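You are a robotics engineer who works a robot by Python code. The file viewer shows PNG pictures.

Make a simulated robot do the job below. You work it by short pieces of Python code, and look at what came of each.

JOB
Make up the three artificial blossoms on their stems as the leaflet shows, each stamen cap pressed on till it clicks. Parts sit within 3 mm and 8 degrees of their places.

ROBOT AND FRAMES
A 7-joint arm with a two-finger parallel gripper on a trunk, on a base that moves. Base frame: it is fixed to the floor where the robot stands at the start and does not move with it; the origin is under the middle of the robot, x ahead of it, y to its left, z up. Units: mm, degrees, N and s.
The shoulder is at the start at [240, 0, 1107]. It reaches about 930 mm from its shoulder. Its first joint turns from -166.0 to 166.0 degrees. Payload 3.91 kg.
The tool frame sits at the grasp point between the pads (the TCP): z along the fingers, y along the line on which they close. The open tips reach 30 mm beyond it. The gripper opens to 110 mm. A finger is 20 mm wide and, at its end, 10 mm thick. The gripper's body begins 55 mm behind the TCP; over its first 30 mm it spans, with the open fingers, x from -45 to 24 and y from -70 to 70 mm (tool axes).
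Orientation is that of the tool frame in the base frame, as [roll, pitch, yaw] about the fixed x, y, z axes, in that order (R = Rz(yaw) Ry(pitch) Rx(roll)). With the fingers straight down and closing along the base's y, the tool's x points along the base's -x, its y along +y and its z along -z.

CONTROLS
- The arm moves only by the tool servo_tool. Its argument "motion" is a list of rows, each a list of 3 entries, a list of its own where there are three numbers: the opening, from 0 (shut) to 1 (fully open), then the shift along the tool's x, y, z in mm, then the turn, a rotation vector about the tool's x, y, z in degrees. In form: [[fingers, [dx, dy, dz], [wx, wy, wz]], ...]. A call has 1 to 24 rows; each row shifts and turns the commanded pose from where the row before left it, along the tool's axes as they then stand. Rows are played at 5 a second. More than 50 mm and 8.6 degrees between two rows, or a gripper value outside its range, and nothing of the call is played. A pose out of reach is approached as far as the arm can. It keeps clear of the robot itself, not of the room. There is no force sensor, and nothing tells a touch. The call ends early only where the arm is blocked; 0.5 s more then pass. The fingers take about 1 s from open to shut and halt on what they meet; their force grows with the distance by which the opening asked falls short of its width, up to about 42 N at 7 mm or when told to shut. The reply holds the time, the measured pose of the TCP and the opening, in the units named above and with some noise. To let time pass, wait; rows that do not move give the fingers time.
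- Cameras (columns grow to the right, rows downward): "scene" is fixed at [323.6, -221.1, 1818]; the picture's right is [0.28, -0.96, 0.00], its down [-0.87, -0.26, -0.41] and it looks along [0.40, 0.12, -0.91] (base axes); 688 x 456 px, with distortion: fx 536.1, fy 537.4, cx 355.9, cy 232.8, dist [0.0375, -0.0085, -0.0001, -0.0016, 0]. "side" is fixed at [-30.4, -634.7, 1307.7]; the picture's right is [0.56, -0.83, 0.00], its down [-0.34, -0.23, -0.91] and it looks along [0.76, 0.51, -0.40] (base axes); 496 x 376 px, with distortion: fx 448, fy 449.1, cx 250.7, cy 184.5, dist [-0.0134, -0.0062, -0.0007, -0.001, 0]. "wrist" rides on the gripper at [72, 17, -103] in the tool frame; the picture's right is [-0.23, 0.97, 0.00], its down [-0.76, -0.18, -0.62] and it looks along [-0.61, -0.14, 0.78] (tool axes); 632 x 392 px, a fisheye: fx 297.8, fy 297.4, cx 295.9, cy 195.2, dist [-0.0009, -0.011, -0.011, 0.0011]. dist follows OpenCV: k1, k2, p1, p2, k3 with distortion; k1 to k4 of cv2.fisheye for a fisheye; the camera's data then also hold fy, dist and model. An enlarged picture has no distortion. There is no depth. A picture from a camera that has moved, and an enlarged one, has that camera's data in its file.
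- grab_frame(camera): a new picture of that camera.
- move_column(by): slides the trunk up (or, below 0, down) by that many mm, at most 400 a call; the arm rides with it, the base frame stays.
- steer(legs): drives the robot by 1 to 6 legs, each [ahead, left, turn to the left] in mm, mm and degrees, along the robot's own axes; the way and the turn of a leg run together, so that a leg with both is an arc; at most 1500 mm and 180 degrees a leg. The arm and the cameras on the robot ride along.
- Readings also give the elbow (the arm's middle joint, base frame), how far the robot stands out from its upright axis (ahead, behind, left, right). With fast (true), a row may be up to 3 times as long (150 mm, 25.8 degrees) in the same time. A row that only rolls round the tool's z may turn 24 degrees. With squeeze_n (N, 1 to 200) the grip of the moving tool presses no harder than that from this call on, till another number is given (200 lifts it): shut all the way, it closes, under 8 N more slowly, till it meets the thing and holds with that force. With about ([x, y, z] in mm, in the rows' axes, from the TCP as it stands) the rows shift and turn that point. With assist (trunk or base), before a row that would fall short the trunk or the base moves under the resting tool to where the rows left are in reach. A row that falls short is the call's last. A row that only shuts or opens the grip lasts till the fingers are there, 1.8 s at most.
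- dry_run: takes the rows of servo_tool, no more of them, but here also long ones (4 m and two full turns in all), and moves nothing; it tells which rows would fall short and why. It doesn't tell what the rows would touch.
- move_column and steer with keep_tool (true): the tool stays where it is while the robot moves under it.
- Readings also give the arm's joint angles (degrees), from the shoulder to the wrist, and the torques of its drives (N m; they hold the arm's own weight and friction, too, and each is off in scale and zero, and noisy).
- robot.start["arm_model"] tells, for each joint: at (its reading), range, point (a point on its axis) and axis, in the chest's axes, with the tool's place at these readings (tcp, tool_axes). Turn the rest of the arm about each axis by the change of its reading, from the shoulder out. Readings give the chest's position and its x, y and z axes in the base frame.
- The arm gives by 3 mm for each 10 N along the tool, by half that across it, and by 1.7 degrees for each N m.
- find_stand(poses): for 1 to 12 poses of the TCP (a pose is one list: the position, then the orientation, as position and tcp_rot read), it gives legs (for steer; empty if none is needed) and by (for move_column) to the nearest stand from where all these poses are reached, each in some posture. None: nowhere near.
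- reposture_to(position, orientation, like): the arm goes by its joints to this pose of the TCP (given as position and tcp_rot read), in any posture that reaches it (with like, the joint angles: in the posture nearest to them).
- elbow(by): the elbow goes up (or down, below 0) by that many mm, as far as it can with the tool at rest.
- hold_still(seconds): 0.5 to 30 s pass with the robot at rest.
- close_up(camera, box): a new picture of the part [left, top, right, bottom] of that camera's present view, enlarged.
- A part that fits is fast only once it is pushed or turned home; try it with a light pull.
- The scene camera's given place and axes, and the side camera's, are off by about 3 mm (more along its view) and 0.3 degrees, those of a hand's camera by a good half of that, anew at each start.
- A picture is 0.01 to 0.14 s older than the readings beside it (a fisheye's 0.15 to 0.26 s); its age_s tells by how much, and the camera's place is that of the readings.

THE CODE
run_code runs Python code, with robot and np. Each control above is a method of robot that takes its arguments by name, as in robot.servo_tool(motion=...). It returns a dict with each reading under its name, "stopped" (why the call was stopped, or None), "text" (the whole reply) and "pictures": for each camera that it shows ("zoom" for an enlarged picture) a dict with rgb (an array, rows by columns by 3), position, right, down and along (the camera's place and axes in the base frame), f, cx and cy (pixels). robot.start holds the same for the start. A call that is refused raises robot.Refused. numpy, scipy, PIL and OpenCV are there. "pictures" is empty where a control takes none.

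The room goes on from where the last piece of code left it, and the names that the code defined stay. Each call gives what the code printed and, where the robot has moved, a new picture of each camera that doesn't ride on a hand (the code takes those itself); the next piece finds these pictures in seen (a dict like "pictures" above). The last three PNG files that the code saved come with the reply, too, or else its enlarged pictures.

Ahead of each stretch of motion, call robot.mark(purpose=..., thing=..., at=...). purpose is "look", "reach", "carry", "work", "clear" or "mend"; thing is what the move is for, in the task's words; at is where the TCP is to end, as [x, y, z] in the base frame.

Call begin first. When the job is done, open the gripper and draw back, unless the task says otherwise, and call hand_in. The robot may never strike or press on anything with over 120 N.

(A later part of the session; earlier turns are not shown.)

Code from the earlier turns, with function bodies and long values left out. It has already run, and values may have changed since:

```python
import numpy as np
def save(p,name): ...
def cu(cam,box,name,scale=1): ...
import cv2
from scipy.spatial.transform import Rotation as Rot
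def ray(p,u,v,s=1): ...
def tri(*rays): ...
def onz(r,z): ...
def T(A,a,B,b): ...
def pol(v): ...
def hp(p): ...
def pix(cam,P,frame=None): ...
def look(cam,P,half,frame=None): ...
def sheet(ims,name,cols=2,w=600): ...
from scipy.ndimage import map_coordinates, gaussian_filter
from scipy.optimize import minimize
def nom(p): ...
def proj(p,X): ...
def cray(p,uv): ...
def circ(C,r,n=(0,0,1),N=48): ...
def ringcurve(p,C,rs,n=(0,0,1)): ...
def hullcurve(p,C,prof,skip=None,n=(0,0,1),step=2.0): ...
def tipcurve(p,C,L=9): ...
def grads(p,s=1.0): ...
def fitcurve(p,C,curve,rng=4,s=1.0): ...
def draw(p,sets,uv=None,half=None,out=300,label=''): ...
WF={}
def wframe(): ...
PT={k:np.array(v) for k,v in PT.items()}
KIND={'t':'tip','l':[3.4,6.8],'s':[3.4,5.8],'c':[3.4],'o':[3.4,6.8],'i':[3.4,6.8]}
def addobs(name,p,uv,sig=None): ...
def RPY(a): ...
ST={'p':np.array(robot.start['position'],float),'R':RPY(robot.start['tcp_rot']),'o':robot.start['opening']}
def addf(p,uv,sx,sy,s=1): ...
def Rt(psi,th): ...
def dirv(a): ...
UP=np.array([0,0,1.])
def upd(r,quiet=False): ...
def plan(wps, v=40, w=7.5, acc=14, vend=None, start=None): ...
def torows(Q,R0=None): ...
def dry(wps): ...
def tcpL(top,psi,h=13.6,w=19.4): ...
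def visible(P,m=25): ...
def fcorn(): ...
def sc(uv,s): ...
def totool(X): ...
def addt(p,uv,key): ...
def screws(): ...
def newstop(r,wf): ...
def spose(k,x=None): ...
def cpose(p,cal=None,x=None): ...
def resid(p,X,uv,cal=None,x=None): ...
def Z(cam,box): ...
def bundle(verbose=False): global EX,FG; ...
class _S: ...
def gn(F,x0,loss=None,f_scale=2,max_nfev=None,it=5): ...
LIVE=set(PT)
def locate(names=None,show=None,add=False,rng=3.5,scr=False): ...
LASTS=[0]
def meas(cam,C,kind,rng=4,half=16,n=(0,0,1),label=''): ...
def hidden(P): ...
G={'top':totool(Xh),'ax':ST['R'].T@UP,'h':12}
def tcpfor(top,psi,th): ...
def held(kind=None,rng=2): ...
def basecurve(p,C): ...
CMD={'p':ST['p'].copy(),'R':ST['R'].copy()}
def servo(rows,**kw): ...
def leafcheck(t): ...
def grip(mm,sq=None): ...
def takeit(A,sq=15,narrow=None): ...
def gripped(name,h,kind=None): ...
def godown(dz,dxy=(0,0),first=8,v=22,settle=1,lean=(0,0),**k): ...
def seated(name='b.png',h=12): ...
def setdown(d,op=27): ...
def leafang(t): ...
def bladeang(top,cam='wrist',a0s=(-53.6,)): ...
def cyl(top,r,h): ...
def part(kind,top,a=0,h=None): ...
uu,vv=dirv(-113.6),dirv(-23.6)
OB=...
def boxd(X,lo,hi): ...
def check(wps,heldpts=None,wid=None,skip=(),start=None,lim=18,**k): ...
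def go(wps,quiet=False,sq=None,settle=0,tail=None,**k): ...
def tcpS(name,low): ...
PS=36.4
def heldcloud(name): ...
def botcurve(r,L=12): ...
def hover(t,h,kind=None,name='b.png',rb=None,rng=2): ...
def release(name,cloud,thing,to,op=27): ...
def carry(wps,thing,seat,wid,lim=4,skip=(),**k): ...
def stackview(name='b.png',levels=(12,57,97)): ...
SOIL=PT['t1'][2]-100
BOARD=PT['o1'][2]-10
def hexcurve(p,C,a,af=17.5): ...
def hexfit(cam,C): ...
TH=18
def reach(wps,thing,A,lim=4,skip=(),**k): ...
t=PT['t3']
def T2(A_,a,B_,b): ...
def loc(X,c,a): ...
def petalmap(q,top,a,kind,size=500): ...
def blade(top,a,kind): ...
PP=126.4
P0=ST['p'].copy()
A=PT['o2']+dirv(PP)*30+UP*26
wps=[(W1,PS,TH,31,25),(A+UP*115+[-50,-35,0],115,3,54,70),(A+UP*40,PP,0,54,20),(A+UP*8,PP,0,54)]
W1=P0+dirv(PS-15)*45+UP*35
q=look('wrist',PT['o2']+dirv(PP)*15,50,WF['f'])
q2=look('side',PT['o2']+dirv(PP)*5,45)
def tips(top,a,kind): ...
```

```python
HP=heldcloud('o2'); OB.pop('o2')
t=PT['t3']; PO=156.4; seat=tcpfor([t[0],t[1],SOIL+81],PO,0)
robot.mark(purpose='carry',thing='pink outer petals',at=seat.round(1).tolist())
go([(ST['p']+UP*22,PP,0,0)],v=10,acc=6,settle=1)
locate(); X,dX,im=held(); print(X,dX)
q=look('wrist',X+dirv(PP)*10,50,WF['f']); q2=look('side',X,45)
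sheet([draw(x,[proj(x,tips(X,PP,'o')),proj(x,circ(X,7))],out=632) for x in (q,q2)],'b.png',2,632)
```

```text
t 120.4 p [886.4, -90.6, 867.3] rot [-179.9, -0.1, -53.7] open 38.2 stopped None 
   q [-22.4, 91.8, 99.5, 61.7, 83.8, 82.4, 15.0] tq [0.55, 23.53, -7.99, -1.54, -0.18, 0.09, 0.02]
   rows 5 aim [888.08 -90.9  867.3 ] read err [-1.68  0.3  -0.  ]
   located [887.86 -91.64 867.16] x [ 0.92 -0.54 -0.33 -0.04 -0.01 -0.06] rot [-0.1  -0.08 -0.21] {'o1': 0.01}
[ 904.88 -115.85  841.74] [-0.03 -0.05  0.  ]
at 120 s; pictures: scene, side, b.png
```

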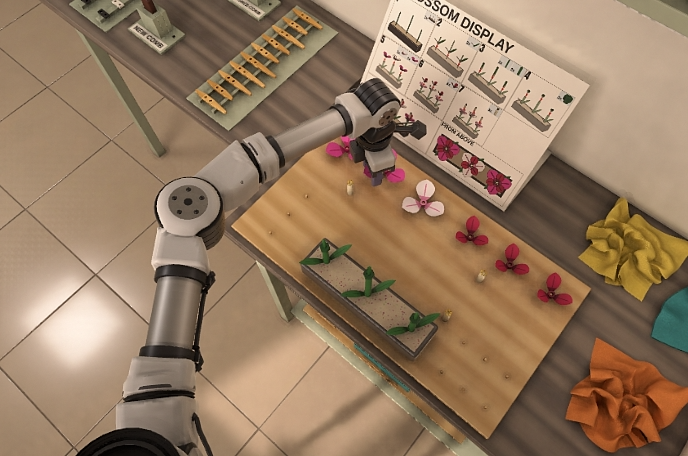

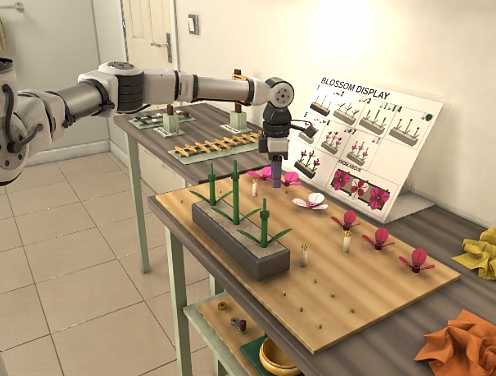

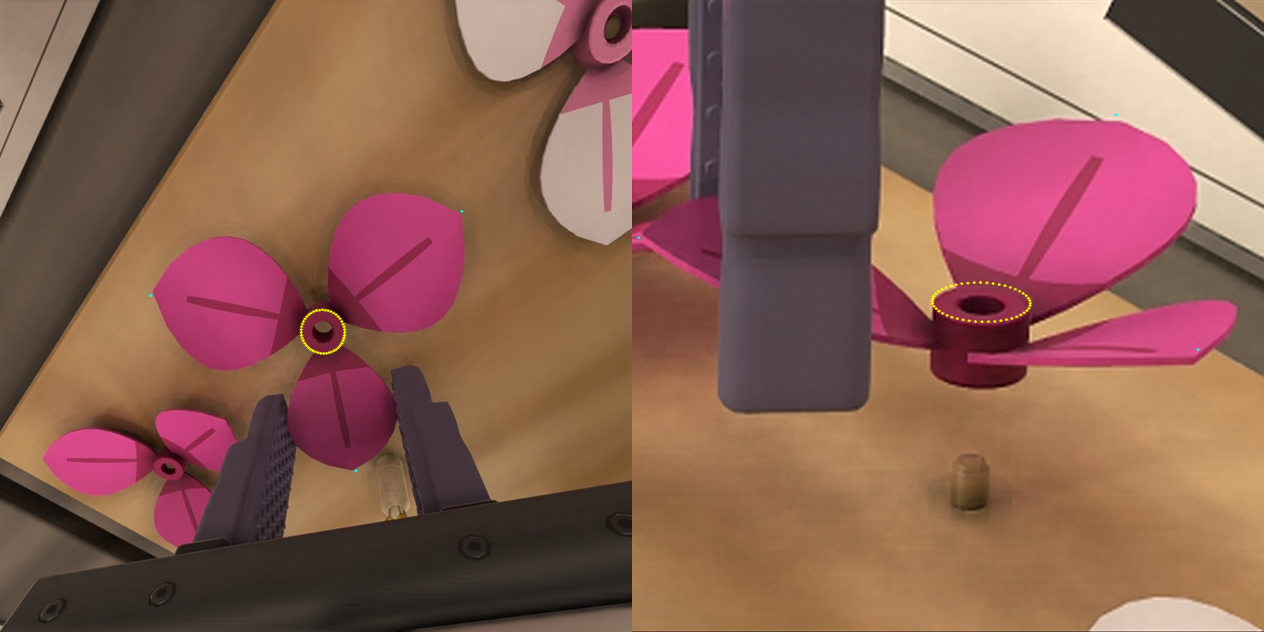

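```python
def hoverP(t,kind,a,name='b.png'):
    locate([n for n in sorted(LIVE) if PT[n] is not t],add=True); print('   aim err',ST['p']-ST['aim'],'true-cmd',ST['p']-CMD['p'])
    C=ST['p']+ST['R']@G['top']; n=ST['R']@G['ax']; rs=[];ex=[]
    for cam in ('wrist','side'):
        p,uv,im=meas(cam,C,[3.4,6.8],rng=3,n=n,label='hub'); rs.append(cray(p,uv)); ex.append(im)
    X,e_=tri(*rs); Y=totool(X); arm=G['top'][0]; phi=np.degrees((Y[2]-G['top'][2])/arm)
    n=ST['R']@Rot.from_euler('y',-phi,degrees=True).as_matrix()@G['ax']; Bt=X-n*10
    print('   hub',X,e_,'slip in tool',Y-G['top'],'droop deg %.1f'%phi,'bottom to tip',Bt-t)
    q1=look('wrist',X,55,WF['f']);q2=look('side',X,50);q3=look('wrist',t,12,WF['f']);q4=look('side',t+UP*6,18)
    sheet([draw(x,[proj(x,tips(X,a,kind))],out=450) for x in (q1,q2)]+[draw(x,[proj(x,circ(t,1.4,N=16)),proj(x,circ(Bt,3.4,n)),proj(x,circ(X,7,n))],out=450) for x in (q3,q4)],name,4,450)
    return X,Bt,phi
B=tcpfor(t+UP*(10+7),PO,0); P0=ST['p'].copy()
wps=[(np.r_[P0[:2]*.85+B[:2]*.15,B[2]+10],PP+5,0,0,100),(B+UP*22+[25,0,0],PO-2,0,0,25),(B+UP*10,PO,0,0,8),(B,PO,0,0)]
carry(wps,'pink outer petals',seat,38.4,sq=18)
X,Bt,phi=hoverP(t,'o',PO)
```

```text
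near: {('t3', 'held'): (7.7, 1.0)}
t 124.0 p [556.6, -236.3, 1003.7] rot [-179.9, 0.0, -23.8] open 38.2 stopped None 
   q [-27.3, 107.1, 82.4, 122.5, 71.5, 87.1, -72.1] tq [-0.05, 13.89, -7.86, -2.6, 0.02, -0.08, -0.02]
   rows 17 aim [ 556.08 -236.62 1002.12] read err [0.52 0.32 1.58]
   located [ 556.4  -235.45 1003.99] x [-0.46  0.15  0.15 -0.03 -0.01 -0.01] rot [ 0.16 -0.06 -0.29] {'t1': 0.01, 't2': 0.02}
   aim err [0.32 1.17 1.88] true-cmd [2.26 1.72 2.5 ]
   hub [ 583.23 -247.82  977.92] [0.13, 0.13] slip in tool [0.04 0.02 0.58] droop deg 1.1 bottom to tip [0.13 1.19 8.29]
at 124 s; pictures: scene, side, b.png
```

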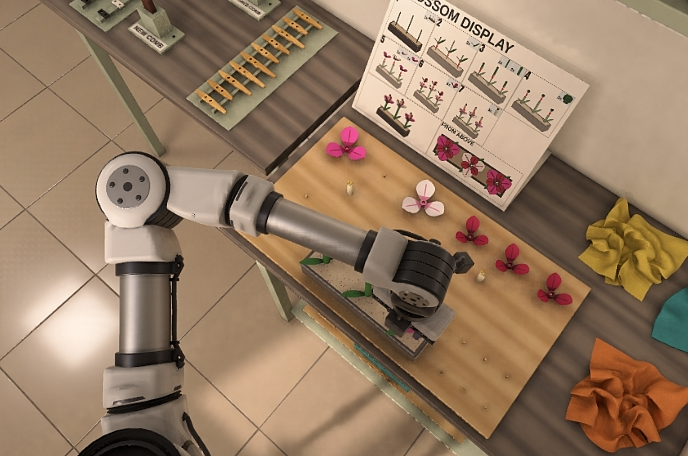

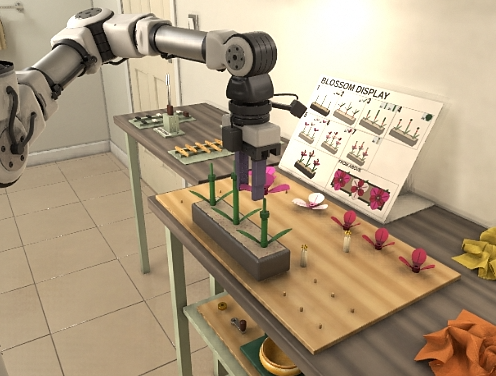

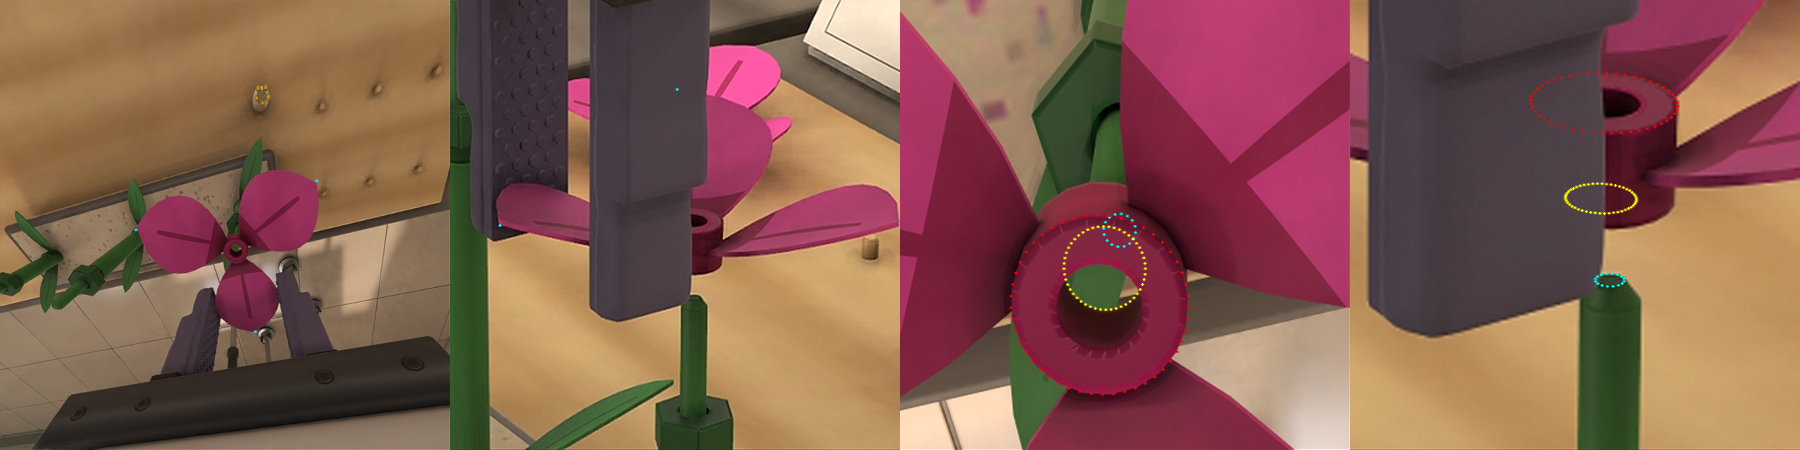

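```python
def ringang(top,a,kind,cam='wrist',ks=(0,1,2)):
    # heading of each petal, from its outline near the tip
    pr={'o':([28,32,36,41,45,49.3],[19.5,19.4,17.6,14,9,0],[6.5,8,9,10,10.5,11]),'i':([20.5,24.2,28,33,37.3],[13.5,13.4,11.7,7.5,0],[11,14,16,18.5,20])}[kind]; out=[]
    for k in ks:
        q=look(cam,top+dirv(a+120*k)*pr[0][1]+UP*pr[2][1],32,WF['f'] if cam=='wrist' else None); gx,gy=grads(q,1.5); best=[]
        das=np.arange(-15,15.1,.25); rr=np.linspace(pr[0][0]-4,pr[0][-1]-1,24)
        for da in das:
            b=a+120*k+da; v=0
            for s_ in (1,-1):
                u=proj(q,np.array([top+dirv(b)*r+dirv(b+90)*s_*np.interp(r,pr[0],pr[1])+UP*np.interp(r,pr[0],pr[2]) for r in rr[3:]])); d=np.gradient(u,axis=0); nn=np.stack([d[:,1],-d[:,0]],1); nn/=np.linalg.norm(nn,axis=1)[:,None]; uf=u[None].astype(np.float32)
                g=cv2.remap(gx,uf[...,0],uf[...,1],cv2.INTER_LINEAR)*nn[None,:,0:1]+cv2.remap(gy,uf[...,0],uf[...,1],cv2.INTER_LINEAR)*nn[None,:,1:2]; v+=np.sqrt(np.linalg.norm(g,axis=2)).mean()
            best.append(v)
        out.append((float(das[np.argmax(best)]),round(float(max(best)),1)))
    return out
def seatedP(kind,a,name='b.png'):
    locate(); C=ST['p']+ST['R']@G['top']; q1=look('wrist',C,55,WF['f']);q2=look('side',C,45); top=np.r_[t[:2],C[2]]
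    print('   top about',C,'to stem',(C-t)[:2],'aim err',ST['p']-ST['aim'],'heading',ringang(top,a,kind))
    sheet([draw(x,[proj(x,tips(top,a,kind)),proj(x,circ(top,7))],out=560) for x in (q1,q2)],name,2,560); return C
godown(X[2]-(SOIL+81+0.2),(t-Bt)[:2]*0.9,v=10)
X=seatedP('o',PO)
```

```text
t 126.0 p [555.7, -236.0, 966.5] rot [-179.9, 0.0, -23.4] open 38.3 stopped None 
   q [-26.4, 105.0, 87.3, 123.9, 76.0, 84.0, -73.7] tq [0.09, 14.47, -7.61, -2.24, -0.1, -0.08, 0.0]
   rows 9 aim [ 556.29 -236.52  966.9 ]
   located [ 555.02 -235.56  966.74] x [-1.77  1.02  0.19 -0.02  0.04 -1.5 ] rot [ 0.05 -0.01 -1.31] {'t2': 0.02, 't3': 0.02}
   top about [ 581.56 -248.42  941.25] to stem [-1.35  0.47] aim err [-1.27  0.96 -0.16] heading [(2.5, 2.0), (-13.25, 1.5), (-2.75, 2.3)]
at 126 s; pictures: scene, side, b.png
```

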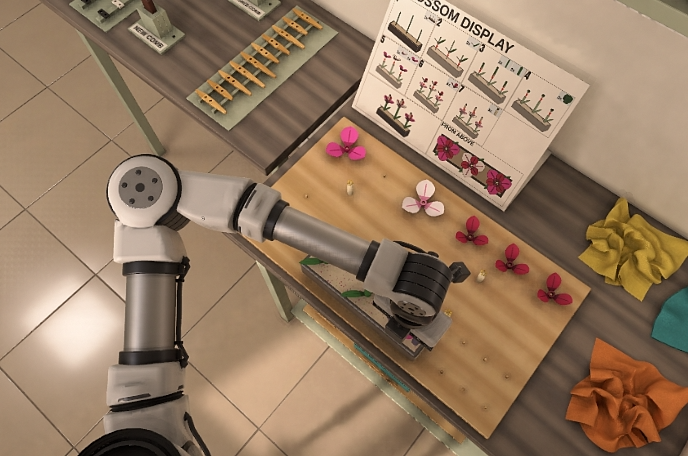

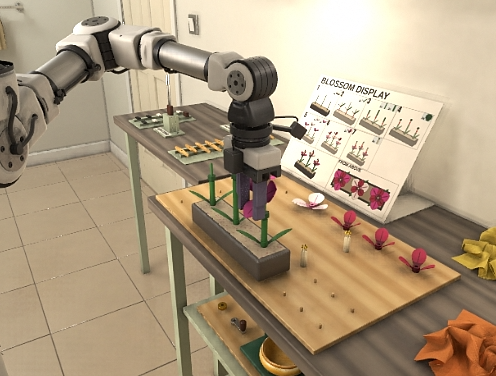

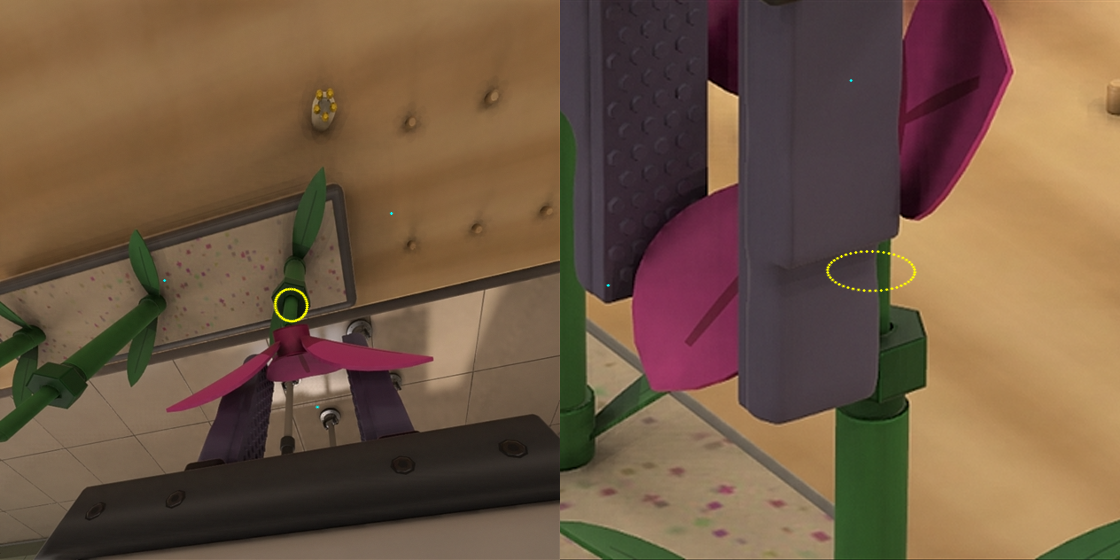

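```python
locate(['t1','t2'],show='c.png')
for n in ('t1','t2'):
    p,uv,im=meas('side',PT[n],'tip',rng=2); print(n,resid(p,PT[n],uv),LASTS)
C=ST['p']+ST['R']@np.array([12,0,5.])
q1=look('wrist',C,45,WF['f']);q2=look('side',C,50)
piv=np.array([0,0,G['top'][2]-7.])
def ringtool(phi,kind='o'):
    # ring cloud and key points in the tool frame, hub swung up by phi about the grip line
    Rr=Rot.from_euler('y',phi,degrees=True).as_matrix(); f=lambda Y:(np.atleast_2d(Y)-piv)@Rr.T+piv
    tp=np.array([G['top']+np.array([-np.cos(np.radians(120*k))*49.3,np.sin(np.radians(120*k))*49.3,-11]) for k in range(3)])
    return f(HP),f(tp),f(G['top'])[0]
def W_(Y): return ST['p']+np.atleast_2d(Y)@ST['R'].T
sheet([draw(x,[proj(x,W_(ringtool(ph)[1])) for ph in (50,60,70,80)]+[proj(x,circ(t,1.4,N=12))],out=750) for x in (q1,q2)],'b.png',2,750)
```

```text
located [ 557.14 -236.71  966.35] x [ 0.36 -0.13 -0.2  -0.01  0.02 -0.03] rot [ 0.07 -0.03  0.16] {'t2': 0.01}
t1 [-0.09 -0.01] [2.786490385303055]
t2 [-0.59 -0.96] [0.49650151978020324]
at 126 s; pictures: c.png, b.png
```

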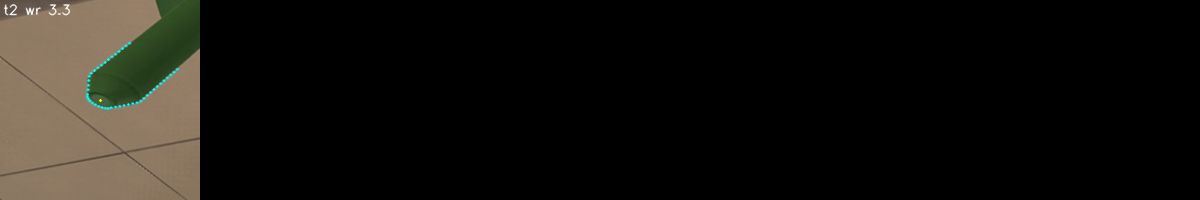

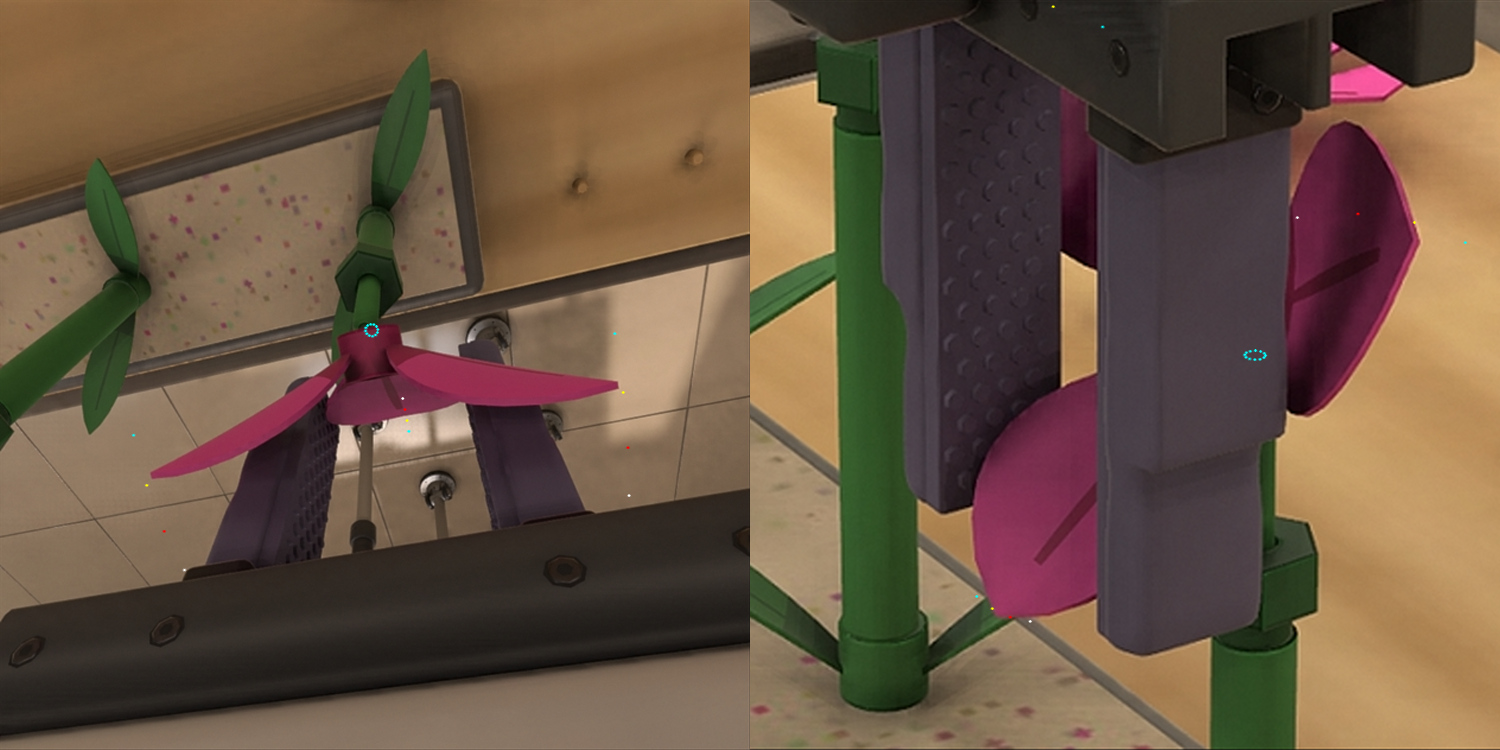

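```python
PROF={'o':([9,14.6,22,28,32,36,41,45,49.3],[7.3,12.7,17,19.5,19.4,17.6,14,9,0],[-3.5,0,3.5,6.5,8,9,10,10.5,11]),'i':([9,12.6,17,20.5,24.2,28,33,37.3],[6,9.3,12.4,13.5,13.4,11.7,7.5,0],[-2,2,7.5,11,14,16,18.5,20])}
def outline(kind):
    pr=PROF[kind]; rr=np.linspace(pr[0][1],pr[0][-1],22); cs_=[]
    for k in range(3):
        for s_ in (1,-1): cs_.append(np.array([dirv(120*k)*r+dirv(120*k+90)*s_*np.interp(r,pr[0],pr[1])+UP*np.interp(r,pr[0],pr[2]) for r in rr]))
    return cs_+[circ([0,0,0],3.4,N=44),circ([0,0,0],6.8,N=44)]
def ringpose(C,Rr,kind,cams=('wrist','side'),starts=((0,0,0),),name='b.png',rng=None):
    # C, Rr: guess of hub top and axes (x along the first petal, z up); fits outlines in the pictures
    qs=[look(c_,C,58 if kind=='o' else 46,WF['f'] if c_=='wrist' else None) for c_ in cams]; cs_=outline(kind); allp=np.vstack(cs_); tang=np.vstack([np.gradient(c_,axis=0) for c_ in cs_])
    def pose(x): return C+x[:3],Rot.from_rotvec(np.radians(x[3:])).as_matrix()@Rr
    def score(x,GG):
        c_,R_=pose(x); X_=allp@R_.T+c_; T_=tang@R_.T; v=0
        for q,(gx,gy) in zip(qs,GG):
            u=proj(q,X_); d=proj(q,X_+T_*0.05)-u; nn=np.stack([d[:,1],-d[:,0]],1); nn/=np.linalg.norm(nn,axis=1)[:,None]+1e-9; uf=u[None].astype(np.float32)
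            g=np.stack([map_coordinates(gx[...,k],[u[:,1],u[:,0]],order=1)*nn[:,0]+map_coordinates(gy[...,k],[u[:,1],u[:,0]],order=1)*nn[:,1] for k in range(3)],1); v+=np.sqrt(np.linalg.norm(g,axis=1)).mean()
        return -v
    GGs=[[grads(q,s_) for q in qs] for s_ in (6,3,1.3)]; best=None
    for st in starts:
        x=np.r_[0,0,0,st].astype(float) if len(st)==3 else np.array(st,float)
        for GG,stp in zip(GGs,(2,1,.4)):
            x=minimize(score,x,args=(GG,),method='Nelder-Mead',options=dict(initial_simplex=np.vstack([x,x+np.diag([1,1,1,2,2,2])*stp]),xatol=.02,fatol=1e-4,maxfev=500)).x
        v=score(x,GGs[-1])
        if best is None or v<best[0]: best=(v,x)
    c_,R_=pose(best[1])
    if name: sheet([draw(q,[proj(q,allp@R_.T+c_)],out=560) for q in qs],name,len(qs),560)
    return c_,R_,-best[0]
def Rz(a): return Rot.from_euler('z',a,degrees=True).as_matrix()
fw=-dirv(PO); P0=ST['p'].copy(); pv=P0-UP*18.5
tgt=t+fw*11+UP*(18.5+3.5); print((t-pv)@fw,(t-pv)[2],tgt-P0)
tgt=tgt+dirv(PO+90)*((ST['p']-tgt)@dirv(PO+90))*0
robot.mark(purpose='mend',thing='pink outer petals',at=tgt.round(1).tolist())
go([(P0+UP*30,PO,0,0,10),(np.r_[tgt[:2],P0[2]+30],PO,0,0,8),(tgt,PO,0,0)],v=9,acc=5,vend=2,settle=2)
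locate(['t1','t2'])
def guess(ph):
    Rr=ST['R']@Rot.from_euler('y',ph,degrees=True).as_matrix()@ST['R'].T@Rz(PO); return W_(ringtool(ph)[2])[0],Rr
res=[ringpose(*guess(ph),'o',name='abc'[i]+'.png') for i,ph in enumerate((5,15,25))]
for c_,R_,v in res: print(totool(c_),np.degrees(Rot.from_matrix(Rz(PO).T@R_).as_rotvec()),v)
```

```text
28.488628392992094 11.77702342723137 [ 35.85 -16.59  15.28]
t 128.8 p [592.0, -255.2, 982.0] rot [-180.0, -0.1, -23.3] open 38.3 stopped None 
   q [-23.5, 105.5, 87.2, 115.9, 74.8, 85.7, -68.8] tq [-0.23, 13.95, -6.56, -1.45, -0.19, 0.34, -0.03]
   rows 14 aim [ 592.99 -253.29  981.63] read err [-0.99 -1.91  0.37]
   located [ 592.21 -255.47  982.39] x [-0.06  0.09  0.16  0.03 -0.01  0.01] rot [ 0.01 -0.03  0.29] {'t1': 0.0}
[29.91  7.91 25.63] [5.98 5.06 5.99] 2.362775355620042
[29.8   0.36 14.59] [-0.87 21.82 -0.81] 4.229126621573007
[29.8   0.33 14.57] [-0.94 21.77 -0.87] 4.273449267904326
at 129 s; pictures: scene, side, a.png, b.png, c.png
```

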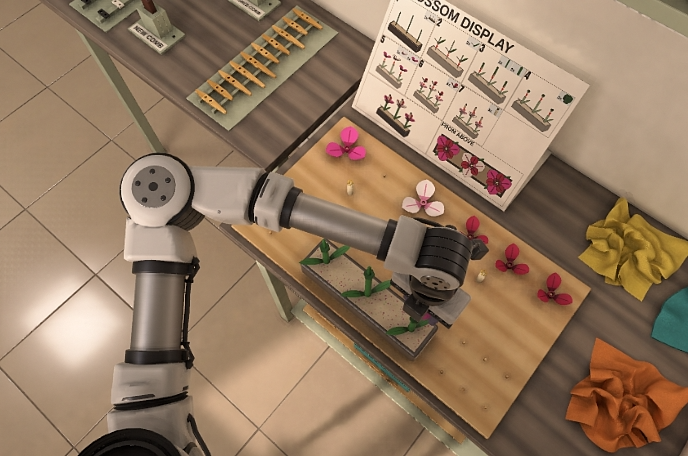

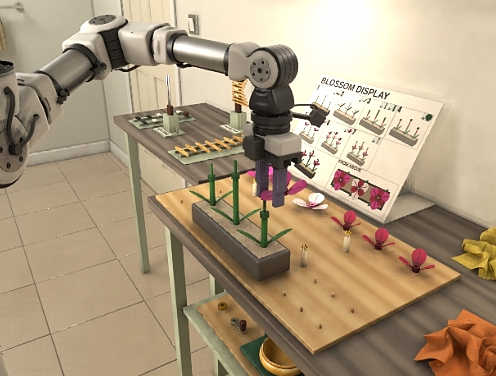

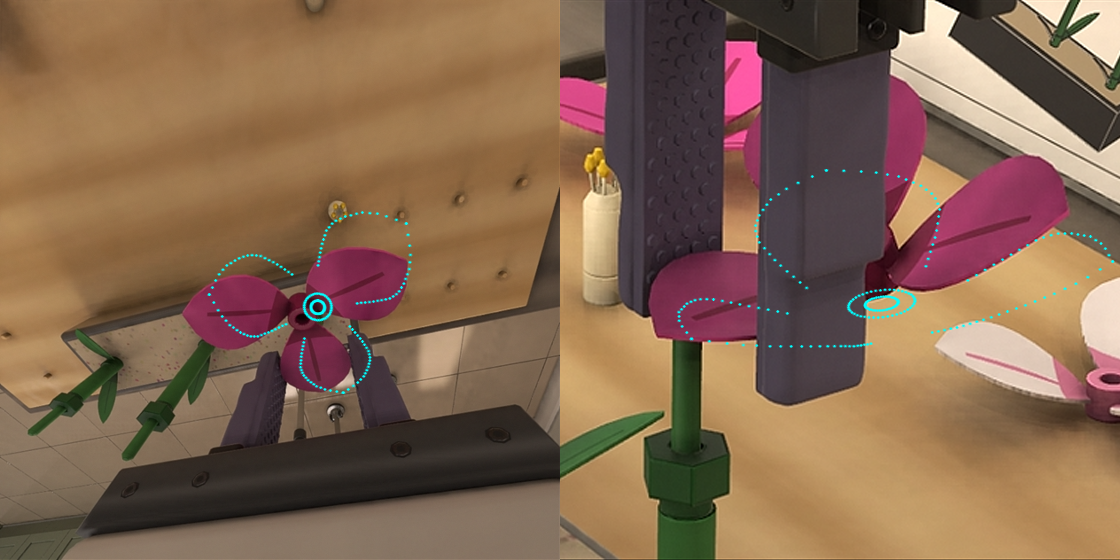

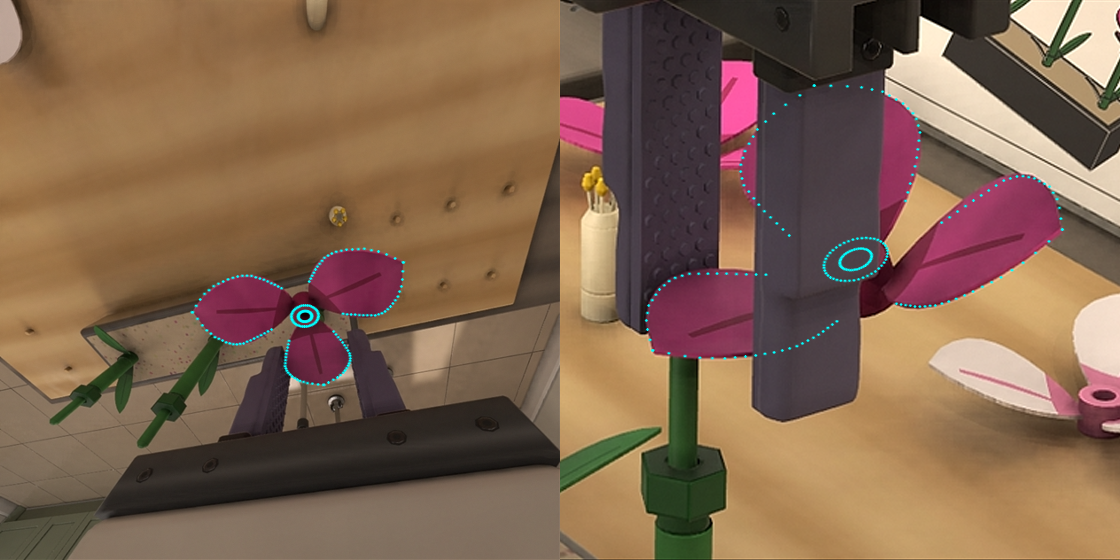

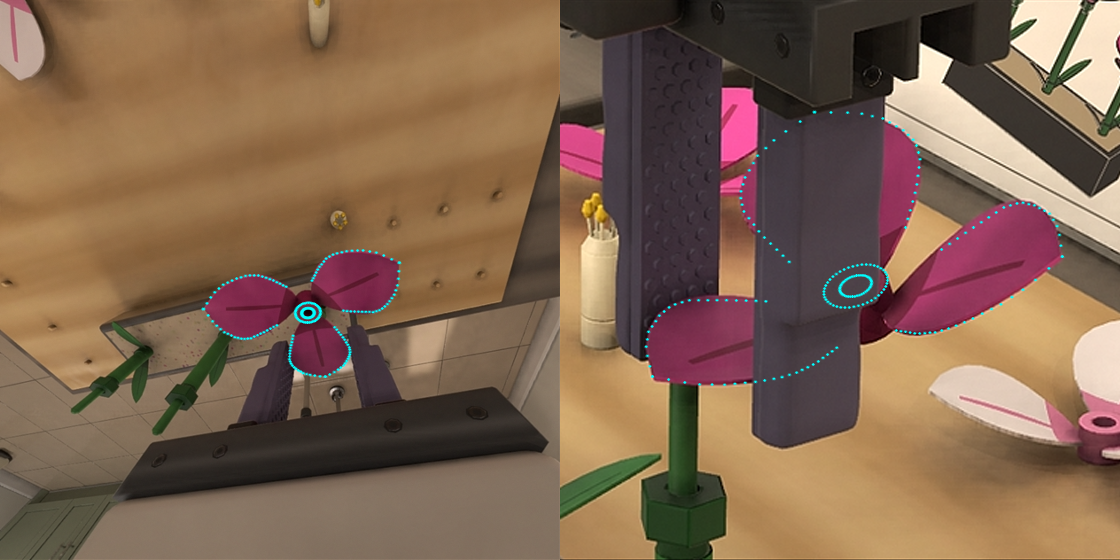

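```python
go([(ST['p']-UP*4.0,PO,0,0)],v=2,acc=5,settle=2)
locate(['t1','t2'])
res=[ringpose(*guess(ph),'o',name='ab'[i]+'.png') for i,ph in enumerate((0,6))]
for c_,R_,v in res: print(totool(c_),np.degrees(Rot.from_matrix(Rz(PO).T@R_).as_rotvec()),v)
```

```text
t 129.9 p [592.6, -255.0, 979.3] rot [-180.0, 0.0, -23.3] open 38.3 stopped None 
   q [-23.5, 105.3, 87.5, 116.0, 75.2, 85.4, -68.9] tq [-0.03, 13.65, -6.39, -1.44, -0.36, 0.39, -0.02]
   rows 5 aim [ 592.21 -255.47  978.39] read err [0.39 0.47 0.91]
   located [ 592.05 -254.75  978.94] x [-0.26 -0.05 -0.13 -0.02  0.01  0.04] rot [0.01 0.02 0.28] {'t1': 0.0}
[30.17  0.51 21.79] [-1.29  6.99 -0.74] 4.536750900125669
[30.17  0.54 21.81] [-1.21  7.02 -0.72] 4.5680704258035085
at 130 s; pictures: scene, side, a.png, b.png
```

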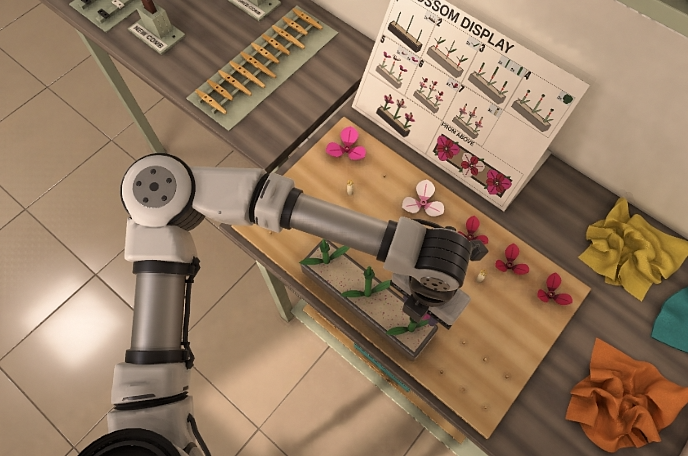

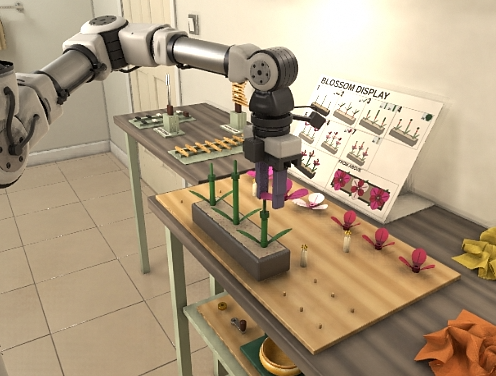

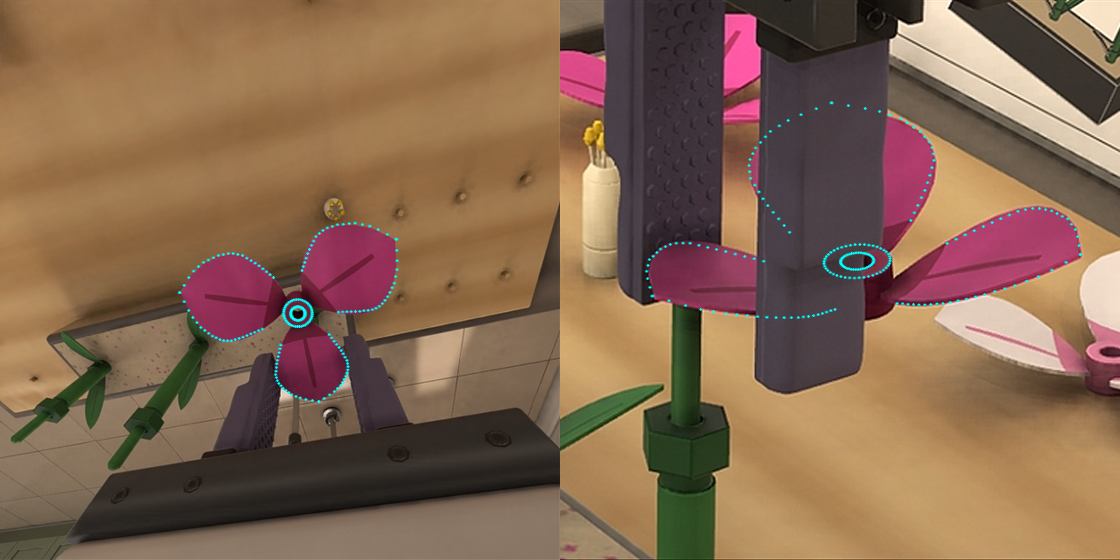

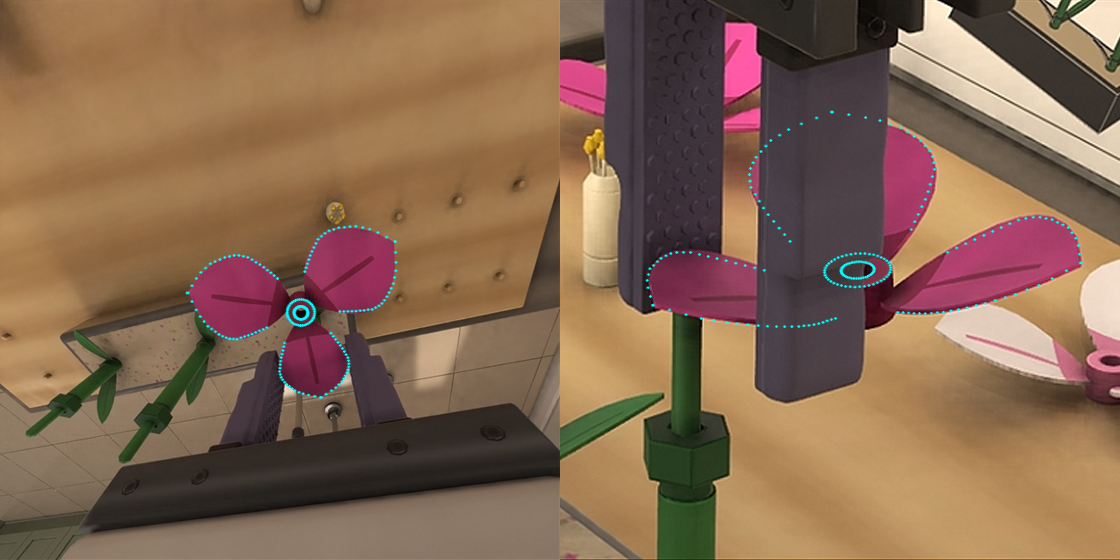

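```python
c_,R_,v=res[1]; G['top']=totool(c_); G['R']=ST['R'].T@R_; G['ax']=G['R'][:,2]
B=tcpfor(t+UP*(10+4),PO,-7); P0=ST['p'].copy()
robot.mark(purpose='mend',thing='pink outer petals',at=B.round(1).tolist())
go([(np.r_[P0[:2],B[2]+6],PO,-2,0,10),(B+UP*6,PO,-7,0,6),(B,PO,-7,0)],v=10,acc=5,vend=2,settle=3,sq=40)
def fine(kind,a,name='b.png',tipvis=True):
    locate([n for n in sorted(LIVE) if PT[n] is not t]); C=ST['p']+ST['R']@G['top']
    c_,R_,v=ringpose(C,ST['R']@G['R'],kind,name=None); n=R_[:,2]; rv=np.degrees(Rot.from_matrix(Rz(a).T@R_).as_rotvec())
    p,uv,im=meas('wrist',c_,[3.4,6.8],rng=1,n=n,label='hub'); X=onz(cray(p,uv),c_[2]); Bt=X-n*10
    print('   score %.1f'%v,'in tool',totool(X),'was',G['top'],'fit diff',X-c_,'ring rot',rv,'\n   bottom to tip',Bt-t,'top to stem',(X-t))
    G['top']=totool(X); G['R']=ST['R'].T@R_; G['ax']=G['R'][:,2]
    q3=look('wrist',t,10,WF['f']);q4=look('side',t+UP*3,14)
    sheet([draw(x,[proj(x,circ(t,1.4,N=16)),proj(x,circ(Bt,3.4,n)),proj(x,circ(X,3.4,n)),proj(x,circ(t-UP*2.5,3,N=24))],out=600) for x in (q3,q4)],name,2,600)
    return X,Bt
X,Bt=fine('o',PO)
```

```text
t 132.6 p [559.6, -236.8, 996.9] rot [179.8, 7.2, -23.4] open 37.6 stopped None 
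   q [-25.2, 106.0, 84.7, 118.0, 66.7, 89.3, -69.5] tq [0.28, 14.78, -8.23, -2.57, -0.22, 0.05, -0.01]
   rows 13 aim [ 558.13 -237.47  998.95] read err [ 1.47  0.67 -2.05]
   located [ 558.25 -236.94  997.34] x [-0.75 -0.37 -0.06  0.02 -0.05 -0.07] rot [-0.08  0.15  0.15] {'t1': 0.02, 't2': 0.02}
   score 4.7 in tool [29.98  0.47 21.99] was [30.17  0.54 21.81] fit diff [-0.13 -0.02  0.  ] ring rot [-0.71 -0.52 -0.91] 
   bottom to tip [-0.11  0.86  2.18] top to stem [-0.08  0.71 12.18]
at 133 s; pictures: scene, side, b.png
```

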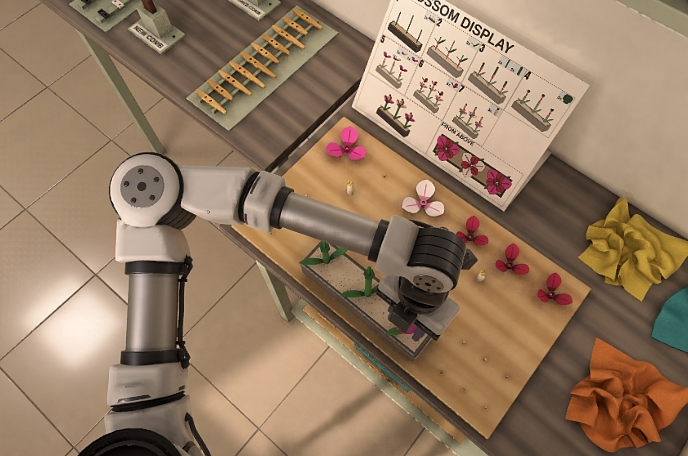

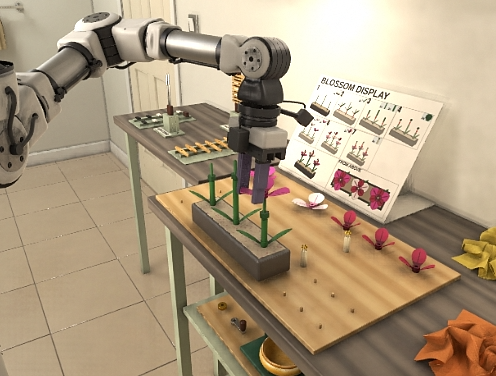

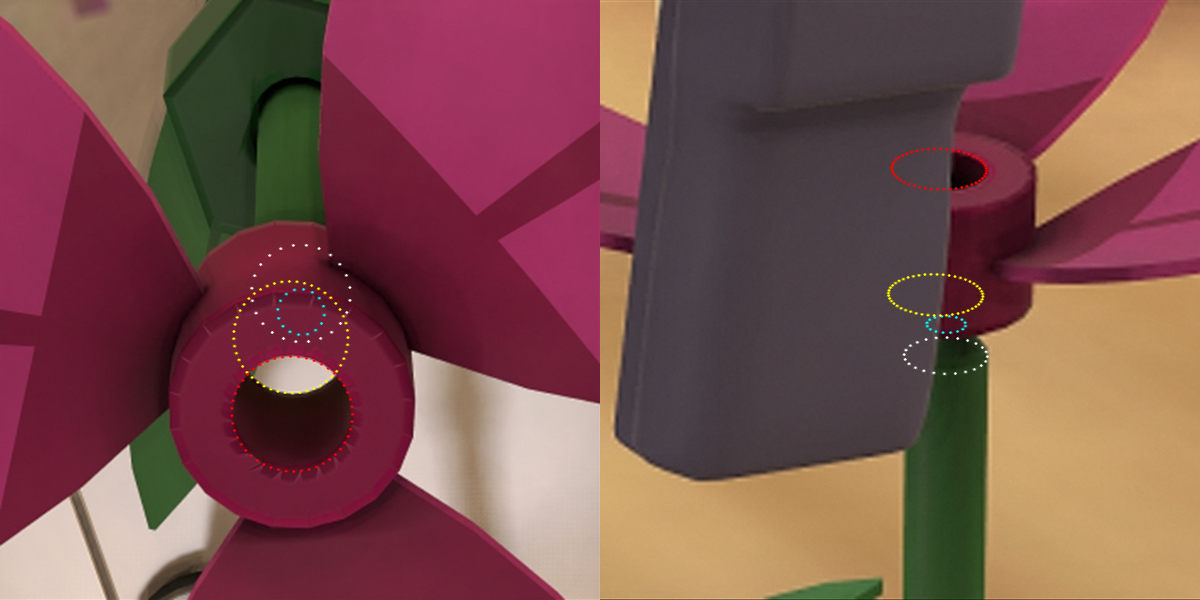

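```python
def pegcurve(p,C):
    a,b=hullcurve(p,C,[(0,1.6),(-1.3,2.45),(-6,2.45)]); c_,d_=ringcurve(p,C,[1.6]); return np.vstack([a,c_[::2]]),np.vstack([b,d_[::2]])
KIND['p']=pegcurve
PG={'p'+k:np.r_[PT[k][:2],BOARD+6] for k in ('s1','s2','s3','l1','l2','l3','c1','c2','c3','o2')}
for k,i in zip('abc','123'): PG['p'+k]=PG['ps'+i]+vv*70
ims=[]
for n,C in PG.items():
    rs=[];row=[]
    for cam in ('scene','side','wrist'):
        if cam=='wrist' and not(visible(C) and not hidden(C)): continue
        p,uv,im=meas(cam,C,pegcurve,rng=1.8,label=n); ims.append(cv2.resize(im[40:160,40:160],(130,130))); cv2.putText(ims[-1],n+' '+cam[:2],(2,12),0,.4,(255,255,255)); row.append((cam[:2],round(LASTS[0],1),resid(p,C,uv).round(2).tolist()))
    print(n,row)
sheet(ims,'a.png',11,130)
```

```text
ps1 [('sc', 1.2, [0.2, -0.07]), ('si', 1.1, [-0.35, 0.99])]
ps2 [('sc', 1.2, [0.21, -0.03]), ('si', 1.2, [-0.38, 0.91])]
ps3 [('sc', 1.2, [0.14, -0.17]), ('si', 1.1, [-0.46, 0.75])]
pl1 [('sc', 1.1, [-1.81, -1.06]), ('si', 1.4, [-0.44, -0.21]), ('wr', 1.6, [-0.41, 0.64])]
pl2 [('sc', 0.6, [1.65, -1.55]), ('si', 1.2, [1.15, 0.81]), ('wr', 1.6, [0.42, -0.45])]
pl3 [('sc', 1.1, [0.55, 0.42]), ('si', 1.6, [-0.41, -0.25])]
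pc1 [('sc', 1.0, [-1.05, 0.78]), ('si', 1.0, [-2.06, -0.96])]
pc2 [('sc', 0.8, [0.76, -1.78]), ('si', 0.4, [1.07, 1.75])]
pc3 [('sc', 0.4, [1.29, -1.22]), ('si', 0.5, [-1.9, 1.0])]
po2 [('sc', 1.3, [0.2, 0.44]), ('si', 1.0, [0.39, -0.73])]
pa [('sc', 1.3, [-0.09, -0.09]), ('si', 1.1, [-0.07, 0.8])]
pb [('sc', 1.2, [-0.9, 0.13]), ('si', 1.1, [-0.06, 0.84])]
pc [('sc', 1.2, [-0.09, -0.1]), ('si', 1.1, [-0.02, 0.73])]
at 133 s; pictures: a.png
```

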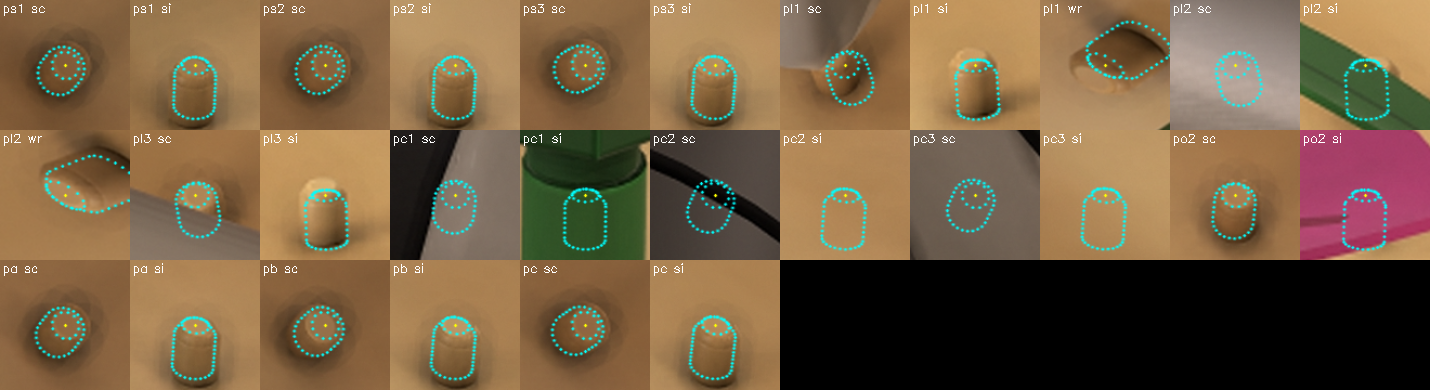

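```python
def nudge(d,n=2,settle=2,**k):
    o=ST['oc']/110; r=servo([[o,(CMD['R'].T@np.array(d)/n).tolist(),[0,0,0]]]*n+[[o,[0,0,0],[0,0,0]]]*settle,**k); ST['aim']=ST['p']+np.array(d); upd(r); return r
robot.mark(purpose='carry',thing='pink outer petals',at=tcpfor([t[0],t[1],SOIL+81],PO,-7).round(1).tolist())
nudge(np.r_[(t-Bt)[:2]*0.9,-3.2]); X,Bt=fine('o',PO)
```

```text
t 133.5 p [556.8, -236.7, 992.6] rot [179.8, 7.1, -23.4] open 37.6 stopped None 
   q [-25.1, 105.3, 84.7, 118.2, 67.5, 89.6, -69.9] tq [0.66, 14.41, -8.02, -2.52, -0.4, 0.15, 0.01]
   located [ 557.34 -236.51  993.45] x [-0.65 -0.2   0.41  0.11 -0.13 -0.12] rot [-0.07  0.04  0.07] {'t1': 0.03, 't2': 0.03}
   score 4.5 in tool [30.13  0.55 21.45] was [29.98  0.47 21.99] fit diff [-0.25  0.19  0.  ] ring rot [-1.03 -0.17 -0.98] 
   bottom to tip [-0.74  1.13 -1.14] top to stem [-0.78  0.95  8.86]
at 134 s; pictures: scene, side, b.png
```

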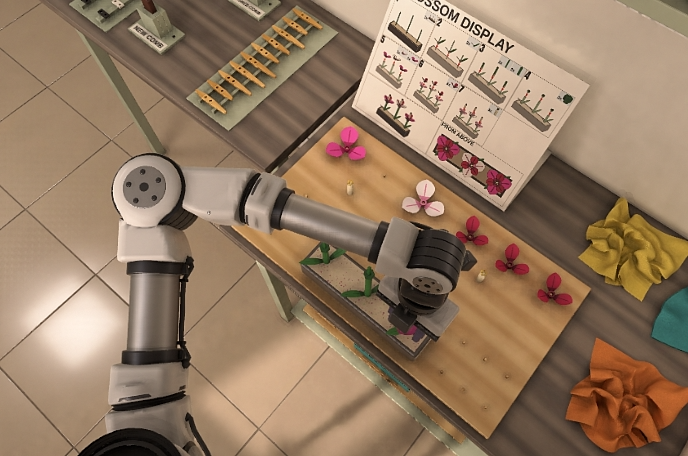

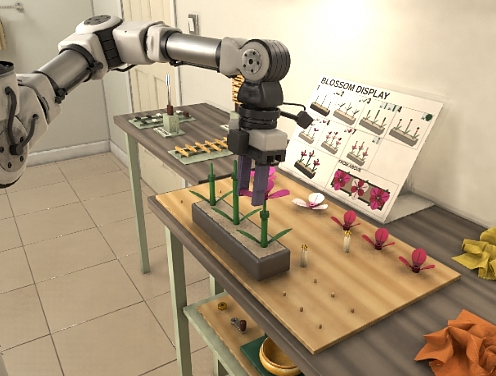

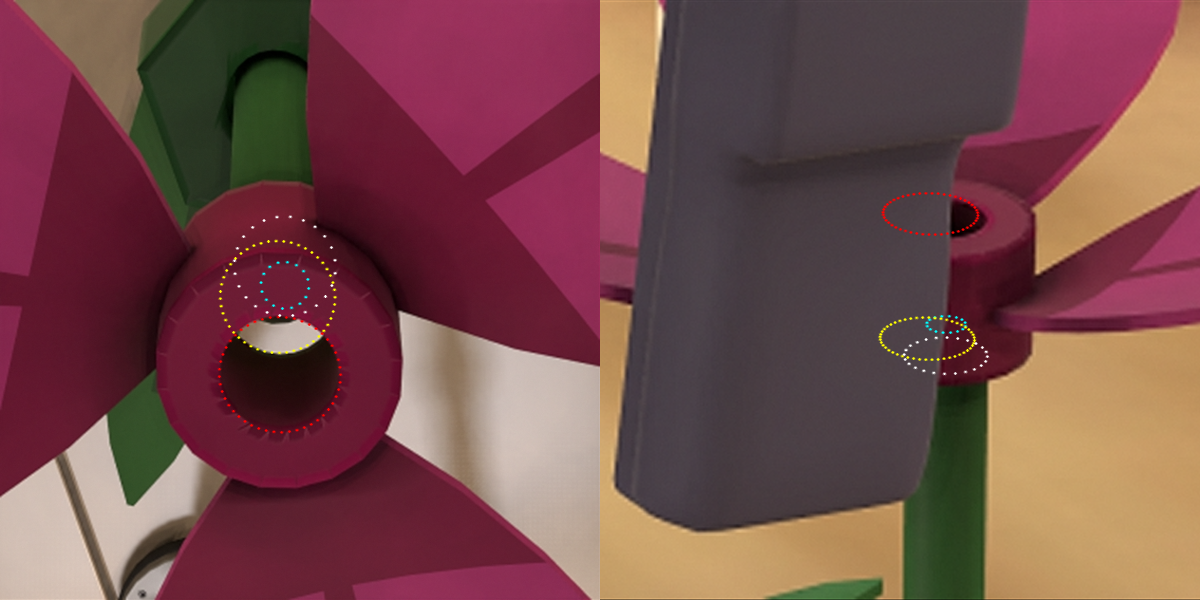

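```python
def shaftcurve(L):
    def f(p,C):
        R,o=cpose(p); m=np.cross(UP,np.array(C)-o); m/=np.linalg.norm(m); pts=[];ns=[]
        for s_ in (1,-1):
            u=proj(p,np.array([np.array(C)+m*3*s_+UP*z for z in np.linspace(-L/2,L/2,25)])); d=u[-1]-u[0]; d/=np.linalg.norm(d); pts.append(u); ns.append(np.tile([d[1],-d[0]],(25,1)))
        return np.vstack(pts),np.vstack(ns)
    return f
def fit1d(p,curve,C,rng=1.5):
    pts,ns=curve; gx,gy=grads(p,1.3); R,o=cpose(p); k=p['f']/((np.array(C)-o)@R[:,2]); ss=np.arange(-rng*k,rng*k,.1); v=[]
    for s_ in ss:
        q=(pts+ns[0]*s_)[None].astype(np.float32); g=cv2.remap(gx,q[...,0],q[...,1],cv2.INTER_LINEAR)*ns[None,:,0:1]+cv2.remap(gy,q[...,0],q[...,1],cv2.INTER_LINEAR)*ns[None,:,1:2]; v.append(np.sqrt(np.linalg.norm(g,axis=2)).mean())
    v=np.array(v); w=np.clip(v-.96*v.max(),0,None); s_=(ss*w).sum()/w.sum(); return proj(p,C)[0]+ns[0]*s_,pts+ns[0]*s_,v.max()
def hubside(n):
    def f(p,C):
        a,b=hullcurve(p,C,[(0,7),(-10,7)],n=n,step=1.5); c_,d_=ringcurve(p,C,[3.4,6.8],n); return np.vstack([a,c_]),np.vstack([b,d_])
    return f
def direct(X,n,zs=-20,L=10,sidekind=None,name='c.png',h=10):
    Cs=t+UP*zs; p=look('wrist',Cs,14,WF['f']); uv,pts,s1=fit1d(p,shaftcurve(L)(p,Cs),Cs); o,d=cray(p,uv); m=np.cross(UP,d); m/=np.linalg.norm(m); e1=m@(Cs-o)
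    im1=draw(p,[pts[::2]],out=300,label='%.1f'%s1)
    p,uv,im2=meas('side',X,sidekind or hubside(n),rng=1.5,label='hub'); o,d=cray(p,uv); m2=np.cross(UP,d); m2/=np.linalg.norm(m2); e2=m2@(o-X)
    dl=np.linalg.solve([m[:2],m2[:2]],[e1,e2]); Xn=X+np.r_[dl,0]; Xn[2]=(o+d*((Xn-o)[:2]@d[:2])/(d[:2]@d[:2]))[2]
    print('   direct: e',round(e1,2),round(e2,2),'shift',Xn-X,'-> bottom to tip',Xn-n*h-t); sheet([im1,im2],name,2,300)
    return Xn,Xn-n*h
X2,B2=direct(X,ST['R']@G['ax'])
```

```text
direct: e 1.39 -0.61 shift [-0.75 -1.19  0.22] -> bottom to tip [-1.49 -0.06 -0.92]
at 134 s; pictures: c.png
```

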